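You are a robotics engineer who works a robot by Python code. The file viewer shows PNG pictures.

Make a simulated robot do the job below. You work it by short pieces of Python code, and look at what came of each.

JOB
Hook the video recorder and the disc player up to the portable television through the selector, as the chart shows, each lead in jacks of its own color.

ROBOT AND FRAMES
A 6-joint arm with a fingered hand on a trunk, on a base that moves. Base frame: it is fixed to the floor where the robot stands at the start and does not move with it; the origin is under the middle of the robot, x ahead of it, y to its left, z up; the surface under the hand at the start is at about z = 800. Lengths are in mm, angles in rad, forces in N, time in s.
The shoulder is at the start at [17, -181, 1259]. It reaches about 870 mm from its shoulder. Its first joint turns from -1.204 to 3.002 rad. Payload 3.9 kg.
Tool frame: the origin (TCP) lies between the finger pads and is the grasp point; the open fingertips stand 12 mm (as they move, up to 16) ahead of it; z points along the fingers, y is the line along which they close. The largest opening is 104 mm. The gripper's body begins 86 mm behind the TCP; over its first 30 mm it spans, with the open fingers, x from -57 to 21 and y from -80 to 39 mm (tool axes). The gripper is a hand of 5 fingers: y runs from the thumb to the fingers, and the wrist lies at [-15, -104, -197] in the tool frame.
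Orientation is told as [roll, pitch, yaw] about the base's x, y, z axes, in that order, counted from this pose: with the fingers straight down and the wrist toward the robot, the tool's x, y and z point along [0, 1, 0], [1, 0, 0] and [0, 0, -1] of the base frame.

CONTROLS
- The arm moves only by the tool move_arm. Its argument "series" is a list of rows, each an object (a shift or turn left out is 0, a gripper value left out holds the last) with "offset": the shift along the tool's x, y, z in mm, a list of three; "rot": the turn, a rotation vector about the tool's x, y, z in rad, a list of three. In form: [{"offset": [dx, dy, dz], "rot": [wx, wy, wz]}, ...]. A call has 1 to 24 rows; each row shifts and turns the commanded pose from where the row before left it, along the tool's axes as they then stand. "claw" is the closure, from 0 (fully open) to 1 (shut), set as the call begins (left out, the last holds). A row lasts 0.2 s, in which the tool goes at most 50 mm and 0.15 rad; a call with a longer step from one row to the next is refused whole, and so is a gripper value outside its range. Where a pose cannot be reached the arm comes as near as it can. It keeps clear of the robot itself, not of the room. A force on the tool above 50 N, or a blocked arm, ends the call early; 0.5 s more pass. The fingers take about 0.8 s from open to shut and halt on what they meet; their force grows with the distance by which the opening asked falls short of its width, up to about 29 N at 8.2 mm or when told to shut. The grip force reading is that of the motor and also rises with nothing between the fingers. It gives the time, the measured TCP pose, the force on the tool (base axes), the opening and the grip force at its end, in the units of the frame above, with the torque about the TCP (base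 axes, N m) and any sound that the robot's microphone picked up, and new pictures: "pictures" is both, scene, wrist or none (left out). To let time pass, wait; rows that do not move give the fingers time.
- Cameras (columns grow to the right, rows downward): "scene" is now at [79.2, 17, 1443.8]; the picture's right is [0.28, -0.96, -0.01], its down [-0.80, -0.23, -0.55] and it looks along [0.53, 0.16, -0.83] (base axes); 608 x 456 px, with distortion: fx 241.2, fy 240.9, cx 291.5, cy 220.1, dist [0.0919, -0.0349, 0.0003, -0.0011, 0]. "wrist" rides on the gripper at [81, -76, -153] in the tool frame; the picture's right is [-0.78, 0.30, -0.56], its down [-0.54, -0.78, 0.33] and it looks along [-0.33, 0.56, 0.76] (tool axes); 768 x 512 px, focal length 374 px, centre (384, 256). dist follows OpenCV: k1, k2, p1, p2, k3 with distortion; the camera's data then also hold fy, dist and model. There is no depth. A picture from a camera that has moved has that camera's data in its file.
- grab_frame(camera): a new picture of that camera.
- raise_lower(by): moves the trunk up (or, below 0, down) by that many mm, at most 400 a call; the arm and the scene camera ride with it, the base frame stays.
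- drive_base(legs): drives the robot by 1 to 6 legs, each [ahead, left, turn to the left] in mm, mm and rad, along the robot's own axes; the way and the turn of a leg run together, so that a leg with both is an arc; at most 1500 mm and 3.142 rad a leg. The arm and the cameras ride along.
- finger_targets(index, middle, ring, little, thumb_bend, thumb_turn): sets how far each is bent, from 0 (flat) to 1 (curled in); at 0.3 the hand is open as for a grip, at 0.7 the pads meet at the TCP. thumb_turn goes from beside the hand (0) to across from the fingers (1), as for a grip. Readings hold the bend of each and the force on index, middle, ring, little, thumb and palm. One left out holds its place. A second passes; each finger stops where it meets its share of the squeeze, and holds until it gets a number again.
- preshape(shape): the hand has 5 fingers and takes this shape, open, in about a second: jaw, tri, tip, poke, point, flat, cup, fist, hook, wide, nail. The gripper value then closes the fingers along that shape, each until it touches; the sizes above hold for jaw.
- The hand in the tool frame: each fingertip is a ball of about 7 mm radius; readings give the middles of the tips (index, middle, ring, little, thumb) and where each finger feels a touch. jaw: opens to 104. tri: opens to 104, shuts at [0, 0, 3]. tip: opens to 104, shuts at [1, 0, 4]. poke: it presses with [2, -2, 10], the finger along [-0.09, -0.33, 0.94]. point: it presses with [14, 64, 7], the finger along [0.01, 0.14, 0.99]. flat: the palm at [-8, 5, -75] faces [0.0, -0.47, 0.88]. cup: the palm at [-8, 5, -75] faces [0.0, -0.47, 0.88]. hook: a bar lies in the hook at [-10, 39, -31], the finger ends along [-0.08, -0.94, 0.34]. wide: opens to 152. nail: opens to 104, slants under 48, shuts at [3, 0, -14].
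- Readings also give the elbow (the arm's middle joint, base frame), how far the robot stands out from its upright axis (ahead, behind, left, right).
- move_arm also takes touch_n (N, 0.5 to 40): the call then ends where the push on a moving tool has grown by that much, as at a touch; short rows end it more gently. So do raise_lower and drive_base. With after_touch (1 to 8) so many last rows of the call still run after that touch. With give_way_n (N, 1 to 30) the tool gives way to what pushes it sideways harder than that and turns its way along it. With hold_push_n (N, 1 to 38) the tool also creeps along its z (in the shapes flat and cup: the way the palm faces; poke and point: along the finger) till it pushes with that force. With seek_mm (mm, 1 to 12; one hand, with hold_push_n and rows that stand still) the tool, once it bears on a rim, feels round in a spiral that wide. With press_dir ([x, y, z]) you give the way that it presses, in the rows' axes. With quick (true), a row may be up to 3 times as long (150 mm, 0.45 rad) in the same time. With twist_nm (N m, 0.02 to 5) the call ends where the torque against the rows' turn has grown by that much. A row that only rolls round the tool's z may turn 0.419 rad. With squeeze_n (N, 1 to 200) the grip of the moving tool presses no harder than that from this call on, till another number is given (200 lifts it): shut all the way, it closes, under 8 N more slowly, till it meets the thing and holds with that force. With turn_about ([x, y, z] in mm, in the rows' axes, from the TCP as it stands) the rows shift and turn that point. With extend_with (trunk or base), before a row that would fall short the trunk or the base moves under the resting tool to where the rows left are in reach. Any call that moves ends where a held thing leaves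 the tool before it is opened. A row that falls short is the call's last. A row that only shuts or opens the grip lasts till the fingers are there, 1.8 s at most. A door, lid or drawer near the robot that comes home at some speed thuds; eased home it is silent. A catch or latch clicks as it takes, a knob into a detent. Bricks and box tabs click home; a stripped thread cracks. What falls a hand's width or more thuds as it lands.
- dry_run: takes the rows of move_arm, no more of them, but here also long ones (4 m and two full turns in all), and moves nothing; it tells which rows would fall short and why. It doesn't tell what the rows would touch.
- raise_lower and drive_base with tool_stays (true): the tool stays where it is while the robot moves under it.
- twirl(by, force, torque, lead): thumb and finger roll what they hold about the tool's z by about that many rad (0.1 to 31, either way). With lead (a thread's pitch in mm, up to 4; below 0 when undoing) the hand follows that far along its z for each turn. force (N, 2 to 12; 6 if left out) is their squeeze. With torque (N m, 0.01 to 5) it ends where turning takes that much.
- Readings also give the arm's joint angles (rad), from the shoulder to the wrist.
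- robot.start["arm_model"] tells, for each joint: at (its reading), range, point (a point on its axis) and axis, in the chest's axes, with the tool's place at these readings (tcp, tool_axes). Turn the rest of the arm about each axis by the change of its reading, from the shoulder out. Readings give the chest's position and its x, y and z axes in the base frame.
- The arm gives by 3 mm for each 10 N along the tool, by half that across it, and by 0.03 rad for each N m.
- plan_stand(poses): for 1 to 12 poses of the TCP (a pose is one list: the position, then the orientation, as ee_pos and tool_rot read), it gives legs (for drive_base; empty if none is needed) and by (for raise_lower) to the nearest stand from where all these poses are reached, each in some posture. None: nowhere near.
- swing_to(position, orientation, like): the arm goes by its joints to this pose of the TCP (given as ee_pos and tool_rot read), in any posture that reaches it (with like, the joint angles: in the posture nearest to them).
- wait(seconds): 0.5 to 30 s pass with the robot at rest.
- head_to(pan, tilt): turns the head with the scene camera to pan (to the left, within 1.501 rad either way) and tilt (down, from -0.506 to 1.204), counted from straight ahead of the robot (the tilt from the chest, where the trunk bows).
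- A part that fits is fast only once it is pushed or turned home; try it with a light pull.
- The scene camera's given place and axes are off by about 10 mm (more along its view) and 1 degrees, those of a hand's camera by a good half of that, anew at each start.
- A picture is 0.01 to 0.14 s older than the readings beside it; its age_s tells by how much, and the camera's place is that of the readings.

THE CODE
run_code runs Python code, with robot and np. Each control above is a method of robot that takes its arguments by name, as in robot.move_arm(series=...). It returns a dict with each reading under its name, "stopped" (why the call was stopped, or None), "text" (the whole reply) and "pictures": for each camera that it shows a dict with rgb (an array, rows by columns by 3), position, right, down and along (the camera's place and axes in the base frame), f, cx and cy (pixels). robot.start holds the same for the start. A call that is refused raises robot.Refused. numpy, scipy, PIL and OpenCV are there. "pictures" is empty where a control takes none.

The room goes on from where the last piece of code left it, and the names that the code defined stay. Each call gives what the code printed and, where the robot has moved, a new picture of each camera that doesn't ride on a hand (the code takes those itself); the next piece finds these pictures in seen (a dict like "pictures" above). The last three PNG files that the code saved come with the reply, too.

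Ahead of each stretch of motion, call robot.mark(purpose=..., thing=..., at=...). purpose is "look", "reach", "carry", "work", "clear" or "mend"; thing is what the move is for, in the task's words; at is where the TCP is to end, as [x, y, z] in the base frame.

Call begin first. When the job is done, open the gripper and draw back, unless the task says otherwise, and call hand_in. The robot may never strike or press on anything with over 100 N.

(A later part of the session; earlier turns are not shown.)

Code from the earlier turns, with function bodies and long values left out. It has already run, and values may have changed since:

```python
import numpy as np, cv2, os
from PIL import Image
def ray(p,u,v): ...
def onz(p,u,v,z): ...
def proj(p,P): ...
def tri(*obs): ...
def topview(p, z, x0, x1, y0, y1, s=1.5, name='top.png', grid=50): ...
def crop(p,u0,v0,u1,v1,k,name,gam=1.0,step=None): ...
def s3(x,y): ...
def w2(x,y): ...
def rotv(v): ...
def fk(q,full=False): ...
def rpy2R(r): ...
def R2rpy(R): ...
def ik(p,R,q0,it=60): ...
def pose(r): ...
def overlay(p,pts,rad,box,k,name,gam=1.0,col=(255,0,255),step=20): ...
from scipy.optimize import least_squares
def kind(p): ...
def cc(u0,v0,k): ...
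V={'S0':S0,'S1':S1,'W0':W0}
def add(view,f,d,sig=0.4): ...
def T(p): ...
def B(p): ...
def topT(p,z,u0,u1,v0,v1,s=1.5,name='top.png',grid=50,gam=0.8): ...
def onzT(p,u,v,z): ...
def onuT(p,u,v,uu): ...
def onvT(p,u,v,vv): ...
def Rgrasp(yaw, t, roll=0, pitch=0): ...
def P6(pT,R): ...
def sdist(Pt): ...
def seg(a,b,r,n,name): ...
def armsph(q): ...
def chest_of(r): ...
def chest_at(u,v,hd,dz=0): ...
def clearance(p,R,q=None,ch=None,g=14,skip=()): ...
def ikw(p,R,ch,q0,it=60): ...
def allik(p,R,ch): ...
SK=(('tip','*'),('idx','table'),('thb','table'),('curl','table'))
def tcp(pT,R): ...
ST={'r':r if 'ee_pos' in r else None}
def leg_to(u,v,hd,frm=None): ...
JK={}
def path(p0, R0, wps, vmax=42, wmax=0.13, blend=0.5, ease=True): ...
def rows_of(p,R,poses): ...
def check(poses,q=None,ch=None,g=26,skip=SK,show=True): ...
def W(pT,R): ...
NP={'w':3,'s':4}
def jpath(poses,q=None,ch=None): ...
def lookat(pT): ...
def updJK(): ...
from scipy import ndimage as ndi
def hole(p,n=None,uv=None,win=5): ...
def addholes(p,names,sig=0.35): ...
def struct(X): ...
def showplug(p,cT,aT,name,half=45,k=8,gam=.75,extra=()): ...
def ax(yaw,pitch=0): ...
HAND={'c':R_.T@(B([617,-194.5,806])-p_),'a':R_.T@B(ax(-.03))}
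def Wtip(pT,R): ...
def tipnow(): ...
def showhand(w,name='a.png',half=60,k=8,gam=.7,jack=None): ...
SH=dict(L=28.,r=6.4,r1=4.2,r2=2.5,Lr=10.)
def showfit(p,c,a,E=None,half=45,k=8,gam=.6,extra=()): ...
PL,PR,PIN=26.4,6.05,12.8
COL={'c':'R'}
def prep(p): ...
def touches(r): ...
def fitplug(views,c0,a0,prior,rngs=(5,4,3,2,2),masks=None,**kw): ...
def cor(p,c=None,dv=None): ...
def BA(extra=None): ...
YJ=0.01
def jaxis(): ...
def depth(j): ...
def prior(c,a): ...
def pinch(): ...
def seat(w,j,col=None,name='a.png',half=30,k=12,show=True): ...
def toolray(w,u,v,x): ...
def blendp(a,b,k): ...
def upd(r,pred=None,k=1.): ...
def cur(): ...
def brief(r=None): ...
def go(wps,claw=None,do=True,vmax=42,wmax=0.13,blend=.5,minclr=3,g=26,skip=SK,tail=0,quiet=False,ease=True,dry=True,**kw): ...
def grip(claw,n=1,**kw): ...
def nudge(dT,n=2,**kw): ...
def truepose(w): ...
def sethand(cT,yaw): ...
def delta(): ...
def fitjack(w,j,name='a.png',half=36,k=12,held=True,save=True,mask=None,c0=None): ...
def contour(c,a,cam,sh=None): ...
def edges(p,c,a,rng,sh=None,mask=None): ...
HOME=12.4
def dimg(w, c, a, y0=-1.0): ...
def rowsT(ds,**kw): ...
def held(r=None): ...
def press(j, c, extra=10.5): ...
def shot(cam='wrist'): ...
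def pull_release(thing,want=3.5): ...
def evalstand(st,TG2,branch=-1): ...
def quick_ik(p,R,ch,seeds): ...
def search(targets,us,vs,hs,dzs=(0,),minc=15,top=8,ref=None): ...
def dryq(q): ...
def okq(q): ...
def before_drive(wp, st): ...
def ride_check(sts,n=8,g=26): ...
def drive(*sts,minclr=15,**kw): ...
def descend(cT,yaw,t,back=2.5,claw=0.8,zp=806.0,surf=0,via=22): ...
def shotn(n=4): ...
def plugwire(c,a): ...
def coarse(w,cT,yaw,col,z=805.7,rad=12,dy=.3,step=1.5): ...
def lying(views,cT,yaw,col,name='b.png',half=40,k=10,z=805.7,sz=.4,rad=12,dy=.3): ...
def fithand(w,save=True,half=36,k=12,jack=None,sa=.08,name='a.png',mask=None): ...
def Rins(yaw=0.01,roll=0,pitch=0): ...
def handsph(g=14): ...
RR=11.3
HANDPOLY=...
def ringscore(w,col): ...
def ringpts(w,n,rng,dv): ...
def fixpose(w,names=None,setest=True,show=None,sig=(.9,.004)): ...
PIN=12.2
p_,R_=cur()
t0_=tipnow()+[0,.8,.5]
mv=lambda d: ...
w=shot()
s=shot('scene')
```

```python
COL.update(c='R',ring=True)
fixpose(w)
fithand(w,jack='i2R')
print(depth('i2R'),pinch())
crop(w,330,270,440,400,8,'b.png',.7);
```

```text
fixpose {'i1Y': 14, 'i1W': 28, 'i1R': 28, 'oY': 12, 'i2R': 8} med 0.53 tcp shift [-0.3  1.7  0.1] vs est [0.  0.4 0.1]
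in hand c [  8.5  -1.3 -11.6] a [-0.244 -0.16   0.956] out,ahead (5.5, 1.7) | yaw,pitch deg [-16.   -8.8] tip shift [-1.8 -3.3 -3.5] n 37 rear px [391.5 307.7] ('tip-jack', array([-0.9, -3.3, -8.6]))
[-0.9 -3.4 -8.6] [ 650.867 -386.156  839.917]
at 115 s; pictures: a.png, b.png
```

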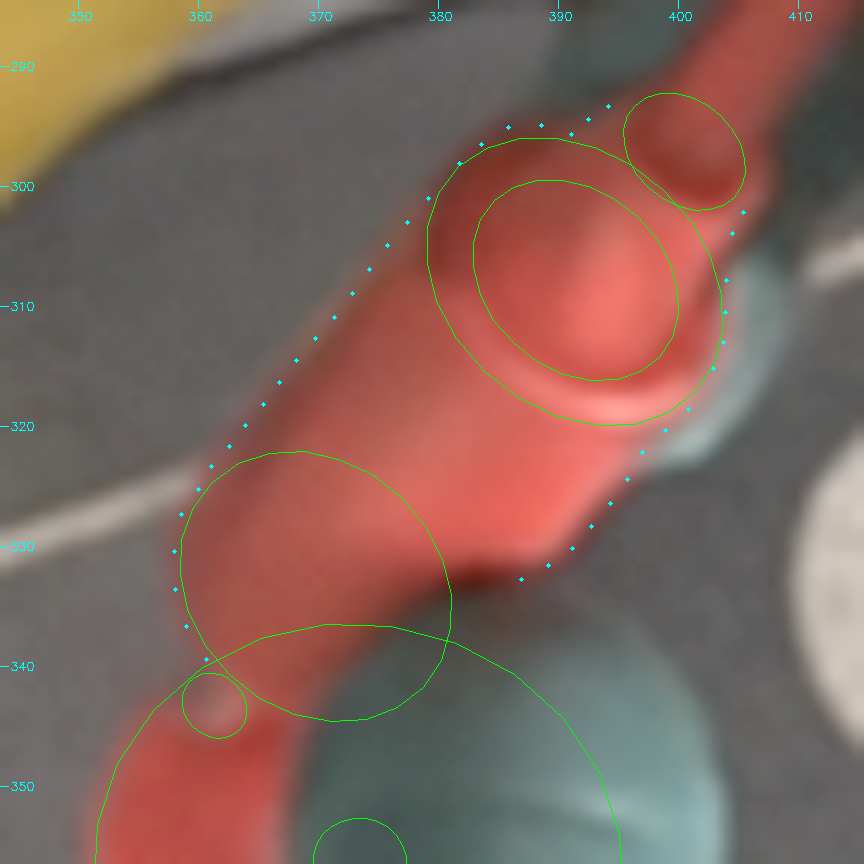

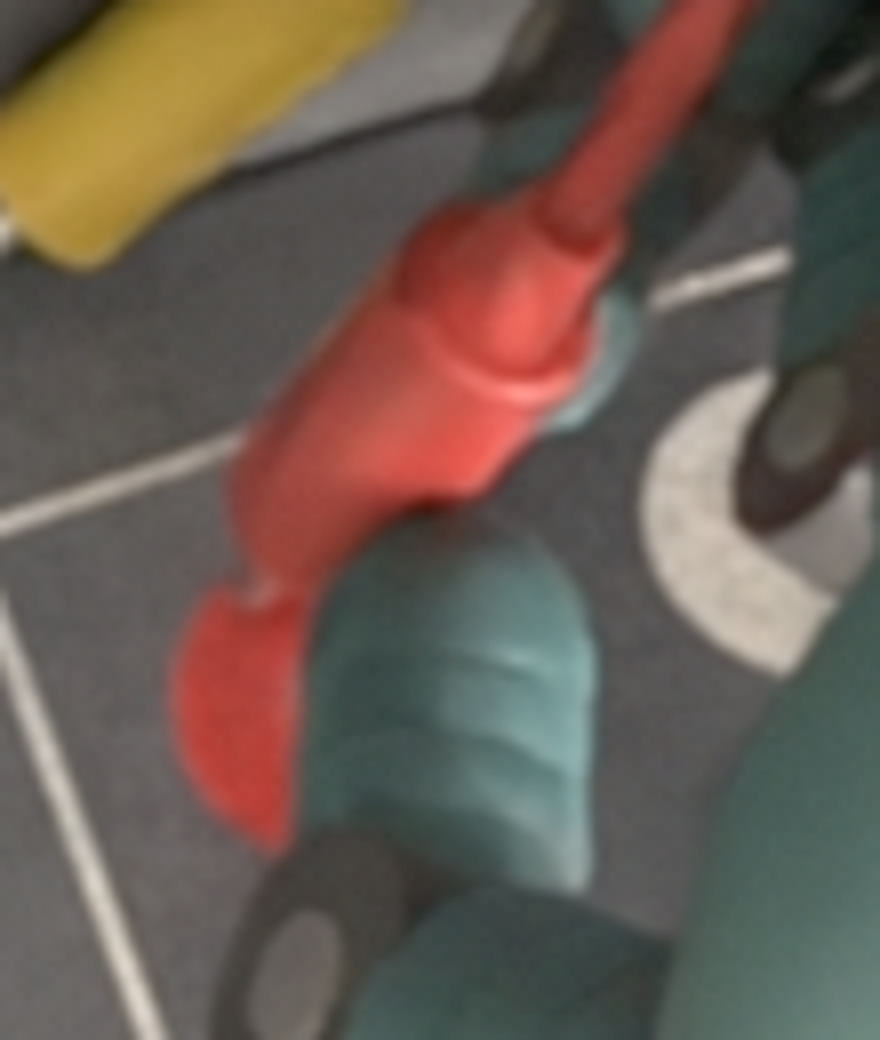

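```python
w=shot();w['dv']=V['W'+str(NP['w']-2)].get('dv',np.zeros(6))
fithand(w,jack='i2R',name='a.png')
d=depth('i2R');print(d,delta())
if delta()[0]<8 and abs(d[2])<14:
    robot.mark(purpose='mend',thing='red lead, plug for IN 2',at=(cur()[0]+B([4,-d[1],-d[2]])).tolist())
    bk=-max(0,d[0]+3)
    r=rowsT([[bk,0,0],[0,-d[1]*.7,-d[2]*.7],[0,-d[1]*.3,-d[2]*.3]])
    w=shot();fixpose(w);fithand(w,jack='i2R',name='b.png');print(depth('i2R'))
```

```text
in hand c [  8.7  -1.3 -11.8] a [-0.243 -0.149  0.958] out,ahead (5.6, 1.5) | yaw,pitch deg [-15.6  -9.4] tip shift [-0.2  0.1 -0.2] n 38 rear px [391.4 307.8] ('tip-jack', array([-1.1, -3.2, -8.9]))
[-1.1 -3.3 -8.9] (5.6, 1.5)
t 116.0 | pinch [ 649.  -384.7  850.4] F [ 0.6  0.6 -0.1] gap 6.1 grip 3.9 ff [2.7, 0.0, 0.0, 0.0, 2.6, 0.0] q [ 0.25  0.53  1.54  0.58 -1.1  -2.28]
   >> touch: [[7.0, 4.2, -12.5], -, -, -, [7.1, -7.8, -8.4]]
fixpose {'i1Y': 23, 'i1W': 28, 'i1R': 28, 'oY': 9, 'i2R': 14} med 0.5 tcp shift [-0.7 -0.6 -0.3] vs est [-0.7 -2.5  1.2]
in hand c [  9.2  -0.9 -13.5] a [-0.263 -0.17   0.95 ] out,ahead (5.7, -0.4) | yaw,pitch deg [-15.4  -7.7] tip shift [-1.6  0.6  0.9] n 38 rear px [390.  306.6] ('tip-jack', array([-5.3, -1.9,  2.1]))
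[-5.2 -1.3  1.9]
at 116 s; pictures: scene, a.png, b.png
```

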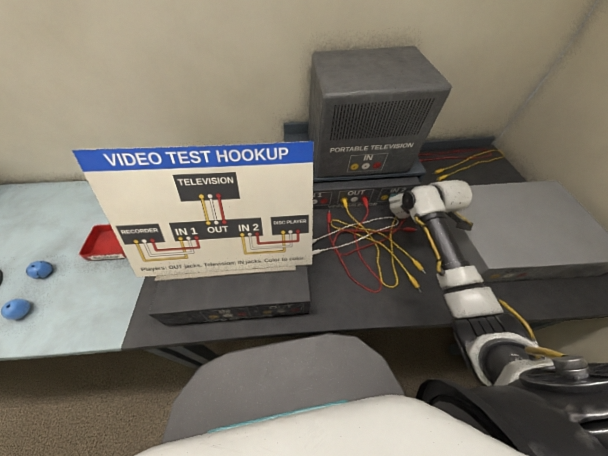

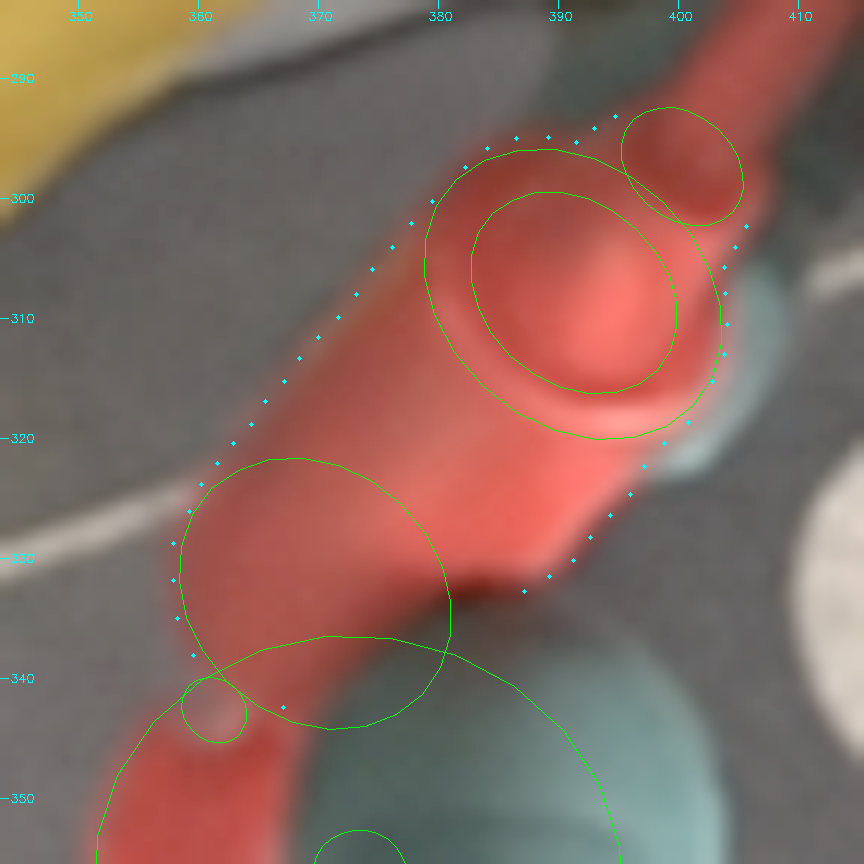

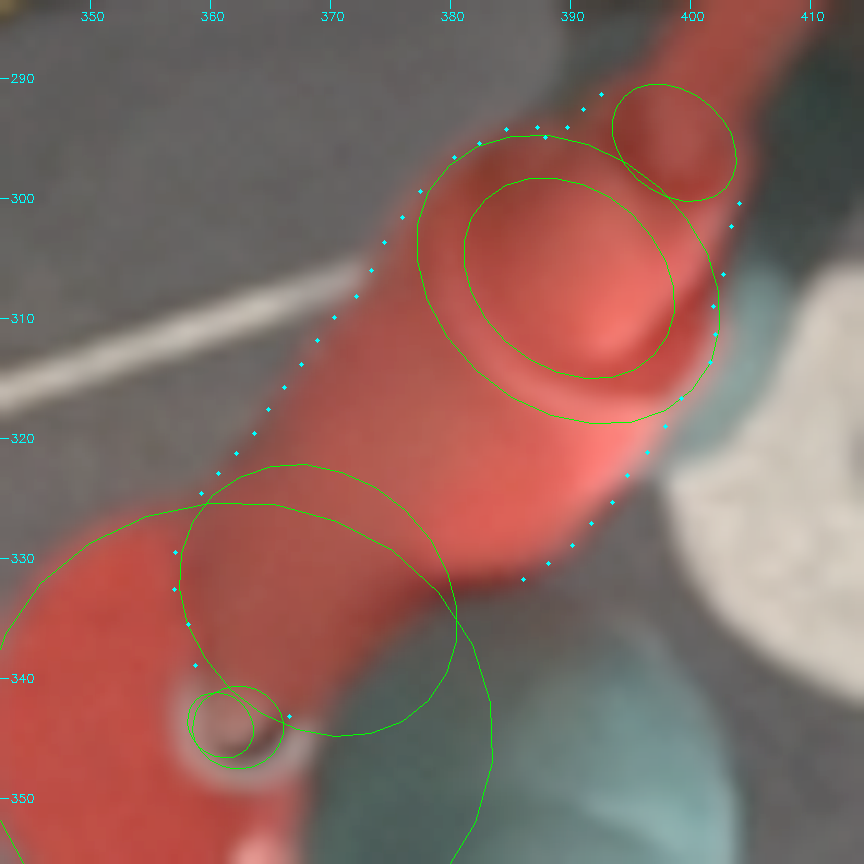

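```python
d=T(truepose(w)[0]+truepose(w)[1]@(HAND['c']+HAND['a']*(PL/2+PIN)))-JK['i2R']
robot.mark(purpose='work',thing='red lead, plug into IN 2',at=(cur()[0]+B(-d+[6,0,0])).tolist())
r=rowsT([-d*.6,-d*.4+[.5,0,0],[2,-.2,-.1],[2,-.2,-.1],[1.5,0,0]],touch_n=2.2)
w=shot();fixpose(w);fithand(w,jack='i2R',name='a.png');print(depth('i2R'))
crop(w,330,270,440,400,8,'b.png',.7);
```

```text
t 117.4 | pinch [ 656.9 -382.5  848.4] F [ 0.3 -0.5  0.2] gap 0.6 grip 5.8 ff [0.0, 0.0, 0.0, 0.1, 0.0, 0.0] q [ 0.28  0.51  1.5   0.57 -1.1  -2.3 ]
   >> stopped in row 5: the held thing left the tool; the commanded pose is now the measured one
fixpose {'i1Y': 16, 'i1W': 28, 'i1R': 28, 'oY': 10, 'i2R': 19} med 0.51 tcp shift [ 0.1  0.1 -0.4] vs est [ 0.1  0.1 -0.4]
in hand c [ 10.   -1.4 -14.7] a [-0.24  -0.143  0.96 ] out,ahead (6.2, -1.6) | yaw,pitch deg [-15.7  -9.9] tip shift [-1.5 -0.5 -0.4] n 4 rear px [392.7 307.9] ('tip-jack', array([ 1.9,  0.6, -0.4]))
[ 1.9  0.5 -0.4]
at 118 s; pictures: scene, a.png, b.png
```

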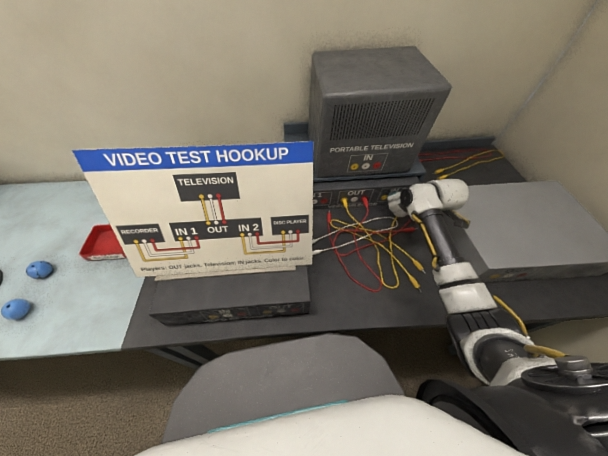

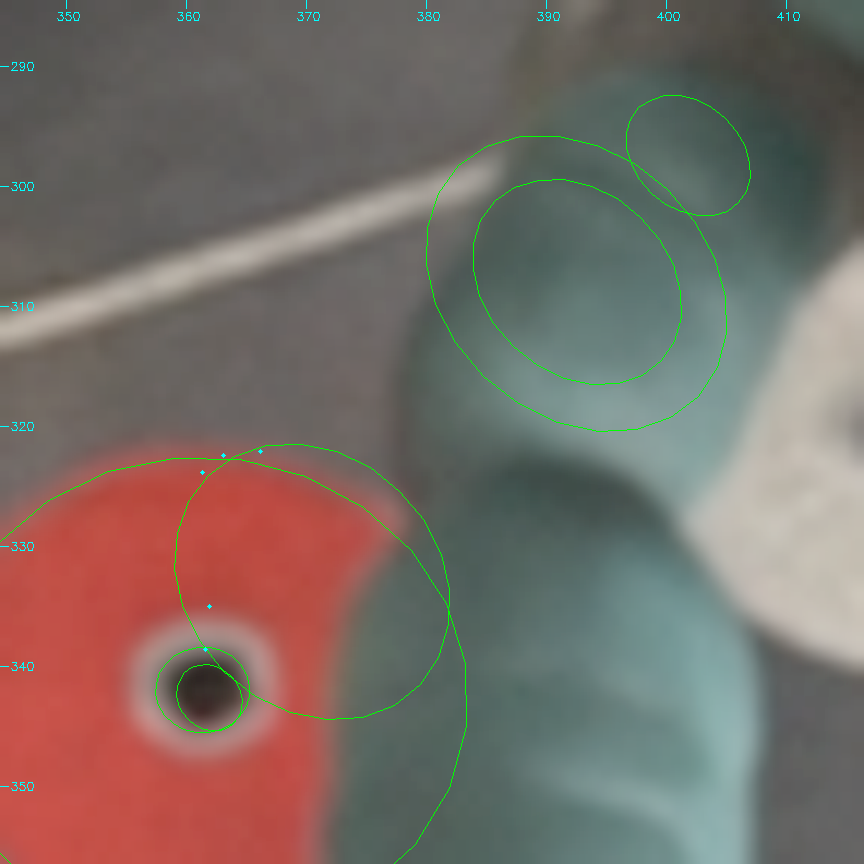

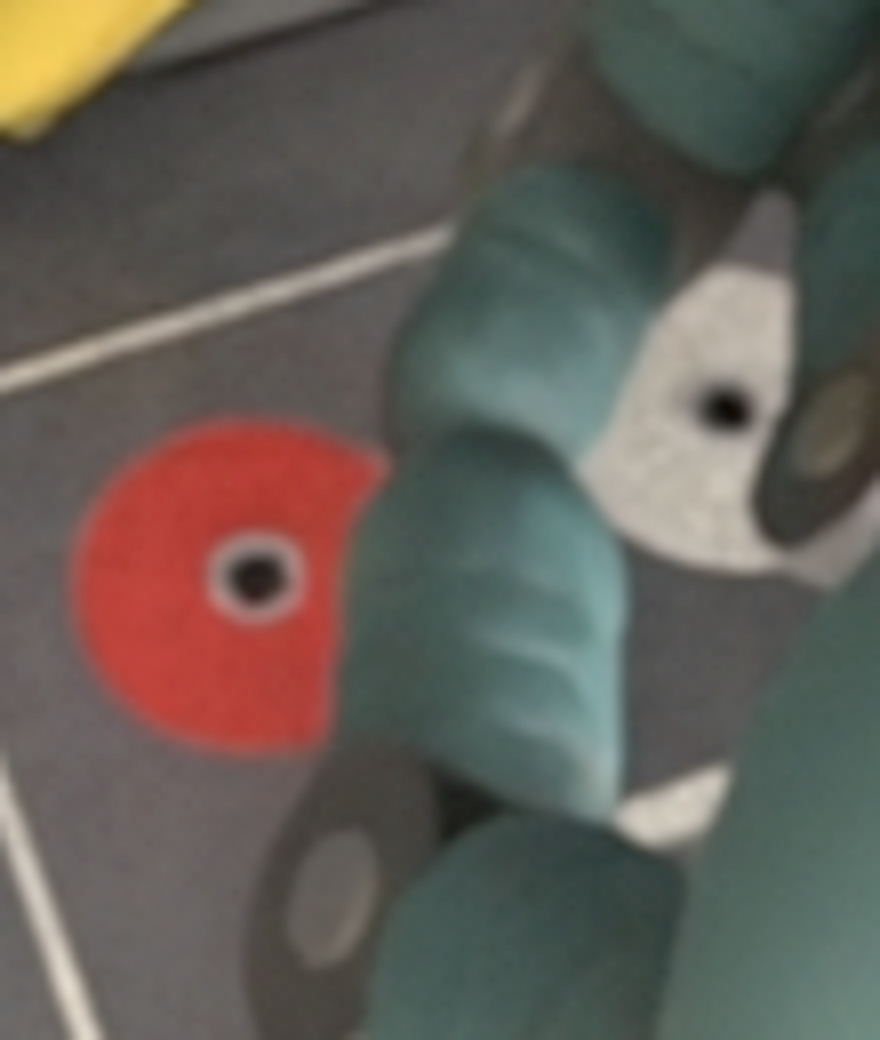

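```python
w=shot();s=shot('scene');crop(w,0,0,768,512,1.5,'a.png',.8)
topT(s,805,380,720,-500,-20,2.5,'b.png')
print(ST['r']['text'])
```

```text
t: 117.4
ee_pos: [745.4, -207.2, 844.1]
tool_rot: [-0.879, 0.861, 1.986]
force: [0.4, -0.4, 0.2]
moment: [-0.02, -0.02, 0.04]
finger_gap: 0.6
finger_force: 5.8
shape: nail
bend: [0.77, 1.0, 1.0, 1.0, 1.0, 1.0]
finger forces: [0.0, 0.0, 0.0, 0.1, 0.0, 0.0]
fingertips: [[4.2, 2.7, -15.0], [-8.0, -3.3, -58.1], [-24.6, -3.5, -63.7], [-37.3, -5.1, -69.7], [3.3, -8.4, -17.4]]
joint angles: [0.276, 0.511, 0.0, 1.504, 0.571, -1.103, -2.3]
elbow: [287.2, -251.1, 986.1]
joints allow a turn about the tool's z of: [1.222, -1.047]
trunk travel left (down, up): [-363.0, 94.0]
robot x, y, heading: [57.5, 28.0, 0.356]
stands out: [566.0, 315.0, 284.0, 485.0]
chest position: [38.5, 15.3, 1260.9]
chest axes: [[0.9368, 0.3488, -0.0257], [-0.3489, 0.9372, 0.0033], [0.0252, 0.0059, 0.9997]]
head pan, tilt: [-0.152, 0.901]
stopped in row 5: the held thing left the tool; the commanded pose is now the measured one
at 118 s; pictures: a.png, b.png
```

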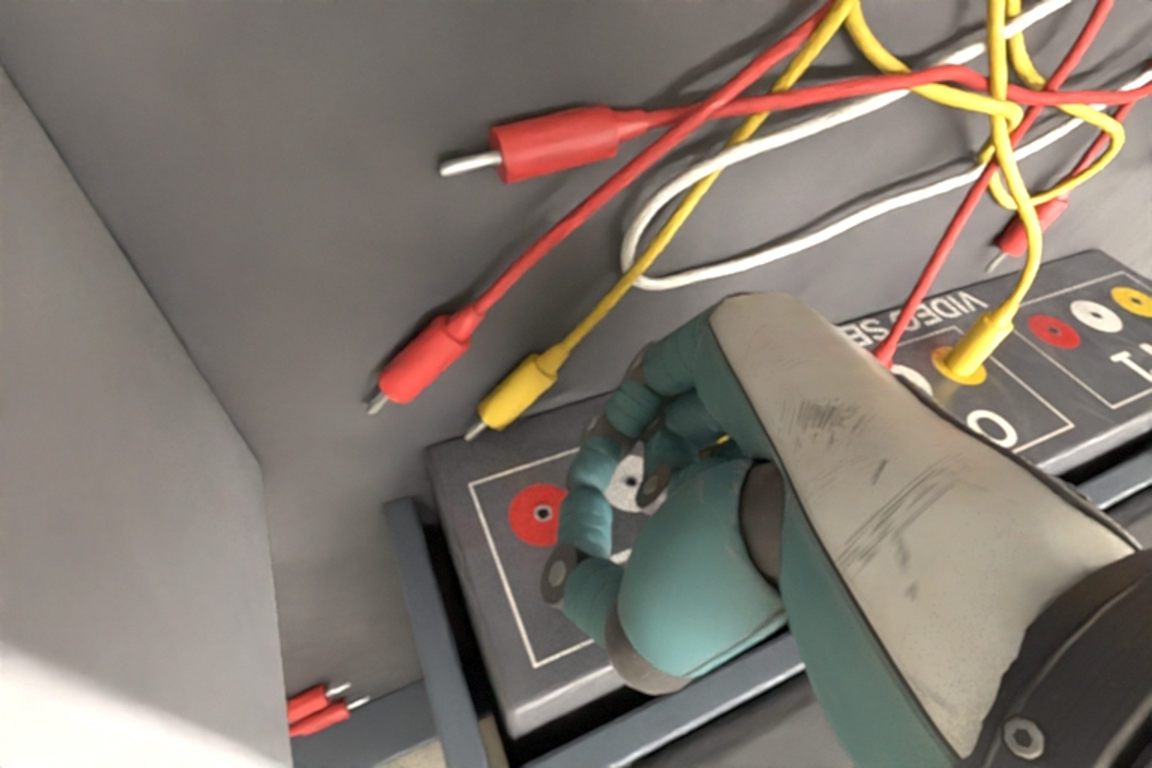

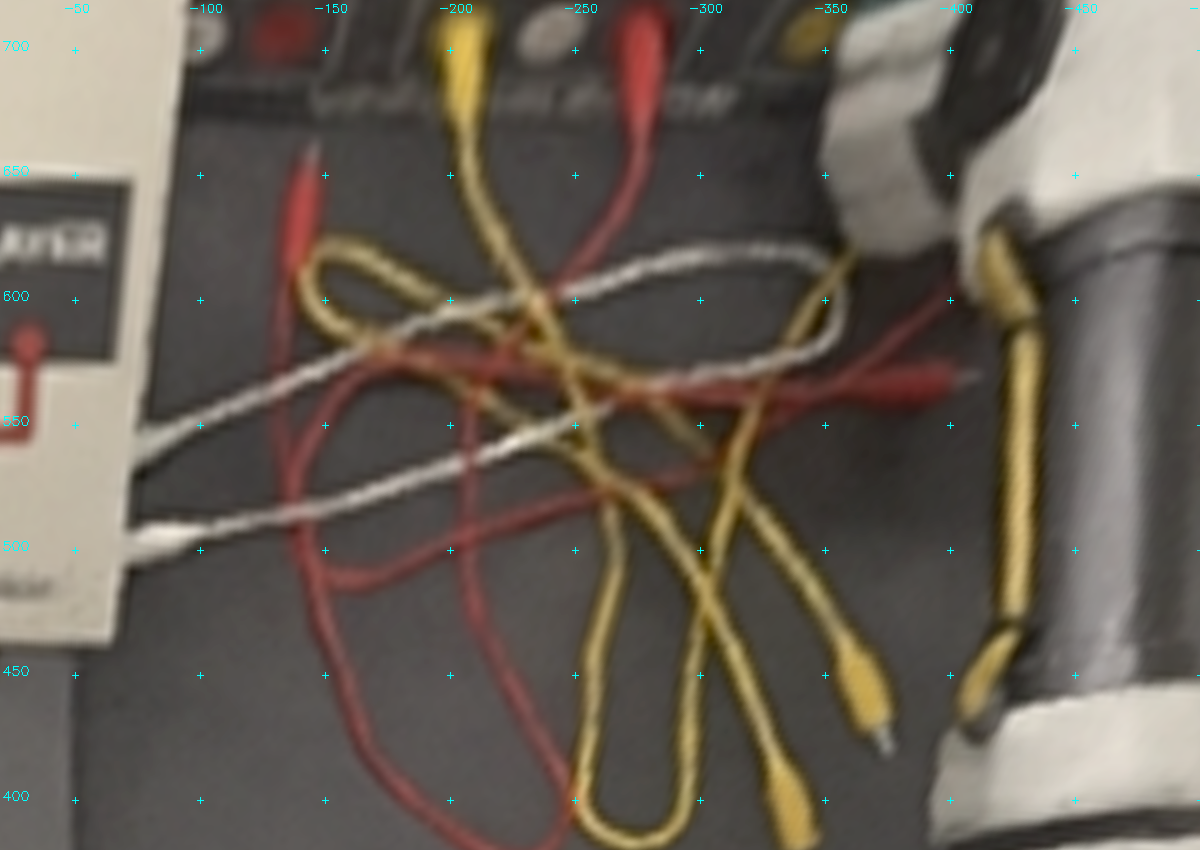

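```python
seen_t=set()
for n,p in V.items():
    r=p.get('r')
    if not r or r['t'] in seen_t: continue
    seen_t.add(r['t'])
    if 'touch' in r:
        pp,R=pose(r);ft=np.array(r['fingertips'])
        up=R.T@[0,0,1.]
        zz=(pp+ft@R.T)[:,2]
        tl=[l for l in r['text'].split('\n') if l.startswith('touch')][0]
        print(n,r['t'],r['shape'],'F',T(r['force']).round(1),'gap',r['finger_gap'],'ff',r['finger forces'][0],r['finger forces'][4],'idx',ft[0],'thb',ft[4],'z',zz[[0,4]].round(1),'up',up.round(2),tl,'bend',r['bend'][0],r['bend'][4])
```

```text
W5 15.4 tip F [1.  0.2 0.8] gap 23.0 ff 0.8 0.3 idx [-0.1 19.   3.9] thb [ -1.2 -20.    3.9] z [808.3 808.9] up [-0.67  0.   -0.74] touch: [[3.5, 20.7, 12.9], -, -, -, -] bend 0.6 0.61
W6 16.4 tip F [0.6 1.5 2.4] gap 5.0 ff 5.8 3.7 idx [1.5 9.9 5.2] thb [ -0.1 -12.8   3.2] z [807.2 809.6] up [-0.67  0.01 -0.74] touch: [[2.2, 7.1, 8.0], -, -, -, [1.0, -6.7, 5.2]] bend 0.66 0.67
W7 18.4 tip F [ 0.4  0.7 -0.3] gap 4.1 ff 11.0 11.1 idx [0.7 9.6 3.5] thb [  0.4 -10.9   3.3] z [844.5 844.9] up [-0.67 -0.   -0.74] touch: [[1.7, 5.9, 4.7], -, -, -, [0.9, -5.1, 4.4]] bend 0.67 0.67
W11 27.3 tip F [-1.9  1.  -1.4] gap 3.7 ff 12.5 0.0 idx [3.2 3.6 3.2] thb [ 1.5 -4.3  1.1] z [833.3 836. ] up [-0.67  0.   -0.74] touch: [[1.3, 3.1, -3.0], -, -, -, -] bend 0.71 0.69
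W13 30.8 tip F [-0.3  1.1  0.5] gap 7.1 ff 7.3 6.5 idx [ 1.7 10.   4.2] thb [  0.5 -12.9   2.8] z [837.8 839.7] up [-0.67 -0.   -0.74] touch: [[0.8, 5.1, 4.1], -, -, -, [-0.2, -8.1, 2.4]] bend 0.67 0.66
W14 33.7 tip F [-5.5  0.5 -0.4] gap 6.8 ff 11.3 10.2 idx [1.9 8.7 4.2] thb [  1.1 -12.4   2.7] z [840.1 841.8] up [-0.58 -0.   -0.81] touch: [[1.3, 4.1, 4.7], -, -, -, [0.4, -6.5, 3.2]] bend 0.67 0.66
W15 35.7 tip F [-9.7  0.  -0.4] gap 9.0 ff 11.8 10.4 idx [2.1 8.5 4. ] thb [  1.8 -12.3   2.4] z [839.6 841.1] up [-0.58  0.   -0.81] touch: [[2.5, 5.0, 2.6], -, -, -, [2.6, -6.8, 2.2]] bend 0.68 0.65
W16 37.3 tip F [ 3.4  1.  -1.9] gap 9.0 ff 9.9 9.4 idx [2.1 8.5 4. ] thb [  1.1 -12.2   2.2] z [840.2 842.3] up [-0.58 -0.   -0.81] touch: [[1.3, 4.6, 3.1], -, -, -, [0.4, -7.4, 2.2]] bend 0.67 0.65
W19 48.1 tip F [-0.6 -0.4  3.5] gap 19.6 ff 2.9 0.6 idx [-0.4 18.3  4. ] thb [ -0.8 -18.5   3.2] z [809.2 810.2] up [-0.69 -0.   -0.73] touch: [[3.1, 19.3, 13.4], -, -, -, [3.5, -22.0, 12.3]] bend 0.61 0.62
W20 49.0 tip F [1.4 0.9 5.2] gap 0.0 ff 6.8 2.0 idx [ 0.1 11.2  5.8] thb [ -0.3 -12.8   4.3] z [807.6 808.9] up [-0.69  0.   -0.73] touch: [[2.0, 13.3, 11.4], -, -, -, [1.3, -7.1, 4.6]] bend 0.62 0.68
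W22 52.6 tip F [-0.5 -0.5 -0.2] gap 7.3 ff 3.8 4.3 idx [1.2 9.8 4.2] thb [ -0.1 -11.5   2.9] z [842.1 843.8] up [-0.69  0.   -0.73] touch: [[1.5, 5.2, 4.9], -, -, -, [0.9, -6.4, 2.5]] bend 0.66 0.66
W23 53.7 tip F [-0.6 -0.9  0.1] gap 7.4 ff 4.4 5.0 idx [1.2 9.8 4.2] thb [ -0.1 -11.5   2.9] z [844.7 846.6] up [-0.61 -0.   -0.79] touch: [[0.6, 4.7, 6.2], -, -, -, [1.5, -7.6, 4.6]] bend 0.67 0.67
W24 55.4 tip F [-1.3  0.   0.4] gap 7.4 ff 4.4 4.8 idx [1.2 9.8 4.2] thb [  1.1 -12.3   3.5] z [844.  844.6] up [-0.58 -0.   -0.81] touch: [[0.7, 5.0, 4.6], -, -, -, [2.5, -6.8, 4.2]] bend 0.66 0.67
W25 57.0 tip F [-5.8  0.7  0.4] gap 5.9 ff 10.5 9.8 idx [1.1 9.1 4.2] thb [  1.1 -12.3   3.5] z [841.4 842. ] up [-0.58 -0.   -0.81] touch: [[1.2, 5.4, 4.6], -, -, -, [2.1, -7.1, 4.2]] bend 0.67 0.67
W27 62.0 tip F [-0.1 -0.3 -0.9] gap 8.5 ff 6.5 6.4 idx [1.3 9.9 5.4] thb [ -0.3 -12.1   2.7] z [837.2 840.4] up [-0.58 -0.   -0.81] touch: [[0.3, 6.4, 3.5], -, -, -, [-0.7, -7.4, 2.2]] bend 0.67 0.66
W28 64.9 tip F [-10.4   0.3  -0.3] gap 8.1 ff 13.5 12.3 idx [2.  9.2 4.9] thb [  2.4 -12.4   3. ] z [838.3 839.7] up [-0.58 -0.   -0.82] touch: [[2.0, 5.0, 3.3], -, -, -, [2.0, -7.2, 1.7]] bend 0.68 0.67
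W29 65.6 tip F [-11.1   0.8  -1.5] gap 7.4 ff 12.5 11.6 idx [3.1 9.6 4.2] thb [  2.4 -12.4   3. ] z [838.7 840.1] up [-0.58 -0.   -0.82] touch: [[3.0, 5.5, 4.2], -, -, -, [1.6, -7.0, 2.4]] bend 0.68 0.67
W30 66.7 tip F [-9.3  0.1 -2. ] gap 7.2 ff 11.9 11.7 idx [3.1 9.6 4.2] thb [  2.4 -12.4   3. ] z [840.2 841.6] up [-0.58 -0.   -0.82] touch: [[2.0, 4.5, 4.1], -, -, -, [1.5, -6.9, 1.9]] bend 0.68 0.67
W31 67.5 tip F [-11.3   0.6  -2.4] gap 6.7 ff 13.2 12.2 idx [3.  9.9 4.4] thb [  2.4 -12.4   3. ] z [840.2 841.7] up [-0.57 -0.   -0.82] touch: [[2.3, 6.4, 3.9], -, -, -, [1.2, -5.8, 1.6]] bend 0.67 0.67
W32 68.1 tip F [-12.8   0.1  -1.9] gap 6.6 ff 13.2 12.4 idx [3.  9.9 4.4] thb [  2.4 -12.4   3. ] z [840.2 841.7] up [-0.57 -0.   -0.82] touch: [[2.4, 5.8, 4.2], -, -, -, [1.7, -6.2, 2.2]] bend 0.67 0.67
W34 74.3 tip F [0.6 0.8 1.6] gap 7.8 ff 6.0 5.8 idx [ 1.3 10.9  4. ] thb [  0.4 -11.8   2.7] z [840.3 841.9] up [-0.67 -0.   -0.75] touch: [[0.7, 6.1, 3.5], -, -, -, [1.5, -6.2, 2.7]] bend 0.66 0.67
W35 76.0 tip F [-12.2  -0.3   1.6] gap 9.0 ff 13.2 13.2 idx [ 3.3 10.   3.6] thb [  3.1 -10.8   3.4] z [841.2 841.5] up [-0.66  0.   -0.75] touch: [[2.9, 5.8, 4.0], -, -, -, [2.6, -6.1, 3.3]] bend 0.68 0.67
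W37 88.2 tip F [-0.1 -0.1  5.3] gap 19.8 ff 3.1 1.8 idx [ 0.  17.7  4.5] thb [ -0.8 -18.    3.3] z [807.3 808.3] up [-0.79  0.01 -0.61] touch: [[2.5, 19.7, 13.3], -, -, -, [2.8, -21.0, 11.8]] bend 0.61 0.62
W38 93.2 tip F [0.3 0.  0.2] gap 4.4 ff 5.6 5.1 idx [0.6 9.5 4.1] thb [  1.5 -10.8   2.7] z [836.1 847.3] up [-0.66 -0.55 -0.51] touch: [[2.3, 6.2, 4.7], -, -, -, [1.5, -5.9, 4.9]] bend 0.65 0.67
W43 106.4 nail F [ 0.6 -0.1  2.4] gap 9.7 ff 6.1 2.8 idx [  4.4  11.6 -13.7] thb [  3.1 -13.3 -15.7] z [807.6 809.9] up [-0.7   0.   -0.72] touch: [[4.9, 5.3, -10.1], -, -, -, [2.3, -7.3, -14.7]] bend 0.74 0.5
W44 109.1 nail F [ 0.5  0.4 -0.5] gap 8.5 ff 4.0 3.7 idx [  2.7  10.  -13.5] thb [  3.  -13.3 -14.4] z [834.5 849.6] up [-0.58 -0.64 -0.51] touch: [[4.0, 5.4, -13.6], -, -, -, [1.7, -7.3, -11.4]] bend 0.74 0.5
W45 110.7 nail F [-0.4 -0.9  0.1] gap 8.5 ff 3.6 3.3 idx [  2.7  10.  -13.5] thb [  4.1 -13.4 -15.8] z [835.3 853.3] up [-0.5  -0.76 -0.41] touch: [[4.0, 4.5, -13.7], -, -, -, [2.8, -7.1, -12.8]] bend 0.74 0.5
W46 112.9 nail F [-0.5  0.9 -0.4] gap 7.5 ff 4.0 3.7 idx [  4.   10.2 -12.6] thb [  4.1 -13.4 -15.8] z [831.1 850.3] up [-0.5  -0.76 -0.41] touch: [[3.3, 5.0, -13.4], -, -, -, [4.5, -6.5, -12.1]] bend 0.74 0.5
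W49 116.0 nail F [ 0.6  0.6 -0.1] gap 6.1 ff 2.7 2.6 idx [  3.2   9.7 -14.5] thb [  2.7 -12.8 -14.6] z [843.2 860.5] up [-0.5  -0.76 -0.42] touch: [[7.0, 4.2, -12.5], -, -, -, [7.1, -7.8, -8.4]] bend 0.75 0.5
at 118 s; pictures: none, as the robot has not moved
```

```python
for n in ['W13','W34']: print(V[n]['r']['fingertips'],V[n]['r']['bend'])
ST['shape']='tip';PC=np.array([0,0,4.])
for j in ['i2R','i2Y','tvR']:
  for t in (137,145,150,155,160):
    for ro in (0,-15):
        R=Rgrasp(YJ,t,ro);p=tcp(JK[j]-(HOME+2)*jaxis(),R);q,e=ikw(p,R,chest_of(ST['r']),np.array(ST['r']['joint angles']))
        print(j,t,ro,q[[0,1,3,4,5,6]].round(2),round(e,1),clearance(p,R,q,chest_of(ST['r']),g=10,skip=SK)[:3])
c,yw=lying([w],onzT(w,282,240,805.7),-.7,'R')
```

```text
[[1.7, 10.0, 4.2], [-7.8, -3.8, -52.2], [-25.7, -6.4, -60.6], [-34.8, -7.0, -65.7], [0.5, -12.9, 2.8]] [0.67, 0.96, 0.98, 1.0, 0.66, 1.0]
[[1.3, 10.9, 4.0], [-7.3, -3.0, -52.5], [-24.9, -6.7, -59.7], [-35.6, -8.2, -66.1], [0.4, -11.8, 2.7]] [0.66, 0.96, 0.98, 0.99, 0.67, 1.0]
i2R 137 0 [ 0.45  0.75  1.08  1.54 -1.2  -2.21] 0.0 [(-10.0, 'cam', 'disc'), (7.0, 'curl', 'sel'), (33.0, 'curl', 'shelf')]
i2R 137 -15 [ 0.36  0.7   1.32  1.2  -1.15 -2.07] 0.0 [(7.0, 'curl', 'sel'), (13.0, 'cam', 'disc'), (33.0, 'curl', 'shelf')]
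i2R 145 0 [ 0.58  0.71  0.98  1.4  -1.34 -2.12] 0.0 [(0.0, 'curl', 'sel'), (14.0, 'cam', 'disc'), (24.0, 'curl', 'shelf')]
i2R 145 -15 [ 0.47  0.66  1.24  1.09 -1.3  -1.98] 0.0 [(-1.0, 'curl', 'sel'), (25.0, 'curl', 'shelf'), (30.0, 'curl', 'tv')]
i2R 150 0 [ 0.67  0.67  0.88  1.3  -1.42 -2.1 ] 0.0 [(-2.0, 'curl', 'sel'), (19.0, 'curl', 'shelf'), (24.0, 'curl', 'tv')]
i2R 150 -15 [ 0.54  0.62  1.17  1.02 -1.38 -1.95] 0.0 [(-5.0, 'curl', 'sel'), (19.0, 'curl', 'shelf'), (25.0, 'curl', 'tv')]
i2R 155 0 [ 0.79  0.64  0.72  1.2  -1.49 -2.1 ] 0.0 [(-5.0, 'curl', 'sel'), (14.0, 'curl', 'shelf'), (19.0, 'curl', 'tv')]
i2R 155 -15 [ 0.63  0.59  1.08  0.95 -1.46 -1.93] 0.0 [(-6.0, 'curl', 'sel'), (14.0, 'curl', 'shelf'), (21.0, 'curl', 'tv')]
i2R 160 0 [ 1.    0.59  0.42  1.04 -1.51 -2.19] 1.8 [(-9.0, 'curl', 'sel'), (8.0, 'curl', 'shelf'), (14.0, 'palm', 'tv')]
i2R 160 -15 [ 0.72  0.55  0.96  0.87 -1.52 -1.92] 0.0 [(-9.0, 'curl', 'sel'), (9.0, 'curl', 'shelf'), (14.0, 'palm', 'tv')]
i2Y 137 0 [ 0.34  0.67  1.34  1.41 -1.12 -2.01] 0.0 [(8.0, 'curl', 'sel'), (34.0, 'curl', 'shelf'), (38.0, 'curl', 'tv')]
i2Y 137 -15 [ 0.31  0.59  1.5   1.03 -1.17 -1.91] 0.0 [(7.0, 'curl', 'sel'), (34.0, 'curl', 'shelf'), (38.0, 'curl', 'tv')]
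i2Y 145 0 [ 0.44  0.64  1.27  1.32 -1.28 -1.92] 0.0 [(1.0, 'curl', 'sel'), (25.0, 'curl', 'shelf'), (29.0, 'curl', 'tv')]
i2Y 145 -15 [ 0.41  0.54  1.42  0.95 -1.32 -1.83] 0.0 [(-1.0, 'curl', 'sel'), (25.0, 'curl', 'shelf'), (30.0, 'curl', 'tv')]
i2Y 150 0 [ 0.52  0.61  1.2   1.26 -1.37 -1.88] 0.0 [(-2.0, 'curl', 'sel'), (20.0, 'curl', 'shelf'), (24.0, 'curl', 'tv')]
i2Y 150 -15 [ 0.48  0.52  1.36  0.9  -1.41 -1.8 ] 0.0 [(-5.0, 'curl', 'sel'), (20.0, 'curl', 'shelf'), (25.0, 'curl', 'tv')]
i2Y 155 0 [ 0.6   0.58  1.11  1.2  -1.46 -1.85] 0.0 [(-4.0, 'curl', 'sel'), (14.0, 'curl', 'shelf'), (19.0, 'curl', 'tv')]
i2Y 155 -15 [ 0.55  0.49  1.29  0.86 -1.48 -1.77] 0.0 [(-6.0, 'curl', 'sel'), (15.0, 'curl', 'shelf'), (21.0, 'curl', 'tv')]
i2Y 160 0 [ 0.69  0.55  0.99  1.13 -1.53 -1.84] 0.0 [(-8.0, 'curl', 'sel'), (9.0, 'curl', 'shelf'), (14.0, 'palm', 'tv')]
i2Y 160 -15 [ 0.62  0.46  1.19  0.81 -1.55 -1.75] 0.0 [(-8.0, 'curl', 'sel'), (9.0, 'curl', 'shelf'), (15.0, 'palm', 'tv')]
tvR 137 0 [ 0.47  0.65  1.58  1.25 -1.28 -1.68] 0.0 [(8.0, 'curl', 'tv'), (47.0, 'idx', 'shelf'), (63.0, 'idx', 'sel')]
tvR 137 -15 [ 0.5   0.52  1.66  0.9  -1.43 -1.69] 0.0 [(8.0, 'curl', 'tv'), (43.0, 'idx', 'shelf'), (58.0, 'idx', 'sel')]
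tvR 145 0 [ 0.58  0.6   1.48  1.2  -1.45 -1.62] 0.0 [(-1.0, 'curl', 'tv'), (48.0, 'idx', 'shelf'), (65.0, 'idx', 'sel')]
tvR 145 -15 [ 0.6   0.47  1.57  0.84 -1.58 -1.64] 0.0 [(-1.0, 'curl', 'tv'), (44.0, 'idx', 'shelf'), (59.0, 'idx', 'sel')]
tvR 150 0 [ 0.65  0.57  1.41  1.16 -1.54 -1.6 ] 0.0 [(-6.0, 'curl', 'tv'), (49.0, 'idx', 'shelf'), (65.0, 'idx', 'sel')]
tvR 150 -15 [ 0.67  0.44  1.49  0.81 -1.66 -1.62] 0.0 [(-6.0, 'curl', 'tv'), (44.0, 'idx', 'shelf'), (60.0, 'idx', 'sel')]
tvR 155 0 [ 0.73  0.53  1.32  1.12 -1.63 -1.58] 0.0 [(-11.0, 'curl', 'tv'), (49.0, 'idx', 'shelf'), (66.0, 'idx', 'sel')]
tvR 155 -15 [ 0.73  0.41  1.41  0.77 -1.73 -1.6 ] 0.0 [(-11.0, 'curl', 'tv'), (44.0, 'idx', 'shelf'), (61.0, 'idx', 'sel')]
tvR 160 0 [ 0.81  0.5   1.21  1.07 -1.71 -1.57] 0.0 [(-17.0, 'curl', 'tv'), (49.0, 'idx', 'shelf'), (67.0, 'idx', 'sel')]
tvR 160 -15 [ 0.8   0.38  1.31  0.73 -1.79 -1.59] 0.0 [(-17.0, 'curl', 'tv'), (44.0, 'idx', 'shelf'), (62.0, 'idx', 'sel')]
lying [ 626.6 -420.8  806.3] yaw -0.81 pitch -0.059 n [54]
at 118 s; pictures: b.png
```

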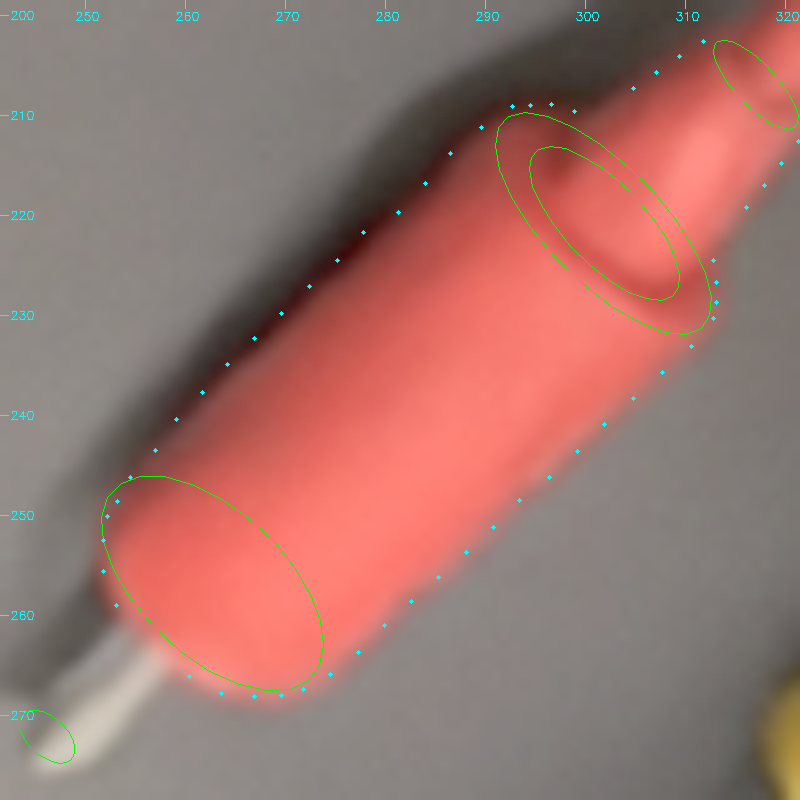

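```python
cR,yR=c,yw
PC=np.array([0,0,4.]);ST['shape']='nail'
ST['est']=truepose(w) if 'dv' in w else pose(ST['r'])
Rg=Rgrasp(yR,150)
ch=chest_of(ST['r'])
ST['shape']='tip'
p=tcp([cR[0],cR[1],809],Rg);q,e=ikw(p,Rg,ch,np.array(ST['r']['joint angles']));print(q.round(2),e,clearance(p,Rg,q,ch,g=22,skip=SK)[:4])
hp=W(np.r_[cR[:2]-22*ax(yR)[:2],872],Rg);q,e=ikw(*hp,ch,q);print(clearance(*hp,q,ch,g=104,skip=SK)[:4], 'tips open',[(min((d[0],k) for k,d in sdist(T(hp[0]+Rg@np.array([0,s*60,4.]))[None]).items())) for s in(1,-1)])
ST['shape']='nail'
p0,R0=cur()
_=go([(p0+B([-22,0,12]),R0),hp],do=False,g=4)
```

```text
[ 0.15  0.67  0.    1.47  0.79 -0.82 -0.94] 0.0008064444254744018 [(15.0, 'palm', 'sel'), (37.0, 'curl', 'disc'), (43.0, 'palm', 'shelf'), (49.0, 'palm', 'tv')]
[(13.0, 'idx', 'sel'), (29.0, 'thb', 'disc'), (41.0, 'idx', 'shelf'), (52.0, 'idx', 'tv')] tips open [(np.float64(18.045233903766643), 'sel'), (np.float64(32.80536042145644), 'disc')]
rows 13 ik err 0.0 jump 0.14 q end [ 0.06  0.79  0.    1.72  0.77 -0.9  -0.72] [(22.0, 'curl', 'sel', 0), (39.0, 'cam', 'disc', 0), (48.0, 'palm', 'table', 0), (54.0, 'curl', 'shelf', 5)]
every row is in reach
at 118 s; pictures: scene
```

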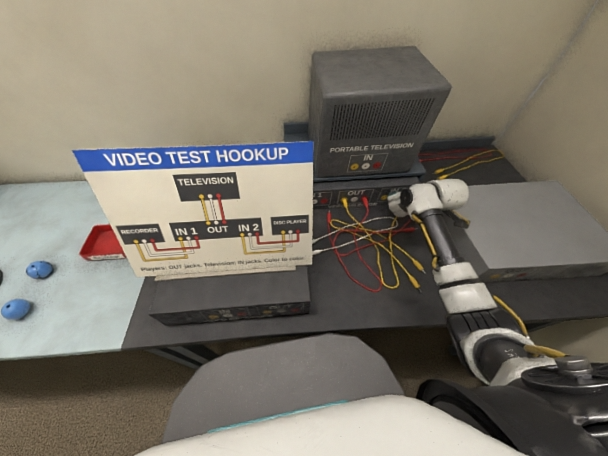

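```python
hp=W(np.r_[cR[:2]-32*ax(yR)[:2],878],Rg)
robot.mark(purpose='mend',thing='red lead, fallen plug for IN 2',at=tcp([cR[0],cR[1],809],Rg).tolist())
go([(p0+B([-22,0,12]),R0),hp],g=4)
r=upd(robot.preshape(shape='tip'),cur(),.3);ST['shape']='tip';brief()
go([W(np.r_[cR[:2]-10*ax(yR)[:2],842],Rg)],claw=.8,vmax=14,tail=1,g=40)
w1=shot();fixpose(w1);cR2,yR2=lying([w1,w],cR,yR,'R');crop(w1,0,0,768,512,1.5,'a.png',.8);
```

```text
rows 13 ik err 0.0 jump 0.15 q end [ 0.03  0.81  0.    1.77  0.75 -0.91 -0.67] [(23.0, 'curl', 'sel', 0), (39.0, 'cam', 'disc', 0), (48.0, 'palm', 'table', 0), (56.0, 'curl', 'shelf', 1)]
t 120.5 | pinch [ 603.3 -398.5  878.9] F [-0.8  0.3  0.2] gap 0.2 grip 9.0 ff [0.0, 0.0, 0.0, 0.1, 0.0, 0.1] q [ 0.03  0.81  1.79  0.74 -0.92 -0.65]
t 121.3 | pinch [ 603.6 -398.3  878.8] F [-0.2 -0.  -0.2] gap 93.9 grip 0.1 ff [0.1, 0.1, 0.1, 0.0, 0.0, 0.0] q [ 0.03  0.81  1.79  0.74 -0.92 -0.65]
rows 5 ik err 0.0 jump 0.05 q end [ 0.11  0.73  0.    1.6   0.77 -0.87 -0.83] [(22.0, 'curl', 'sel', 4), (43.0, 'thb', 'disc', 4), (50.0, 'curl', 'shelf', 4)]
t 123.3 | pinch [ 619.6 -412.2  841.4] F [0.2 0.4 0.4] gap 24.0 grip 0.2 ff [0.0, 0.0, 0.0, 0.0, 0.0, 0.0] q [ 0.11  0.72  1.62  0.77 -0.88 -0.82]
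fixpose {'oW': 12, 'oR': 17, 'i2Y': 28, 'i2W': 20, 'tvW': 6, 'tvR': 28} med 0.72 tcp shift [0.6 2.  0.8] vs est [0.5 2.9 0.4]
lying [ 625.1 -421.1  807.8] yaw -0.747 pitch -0.124 n [48, 54]
at 123 s; pictures: scene, b.png, a.png
```

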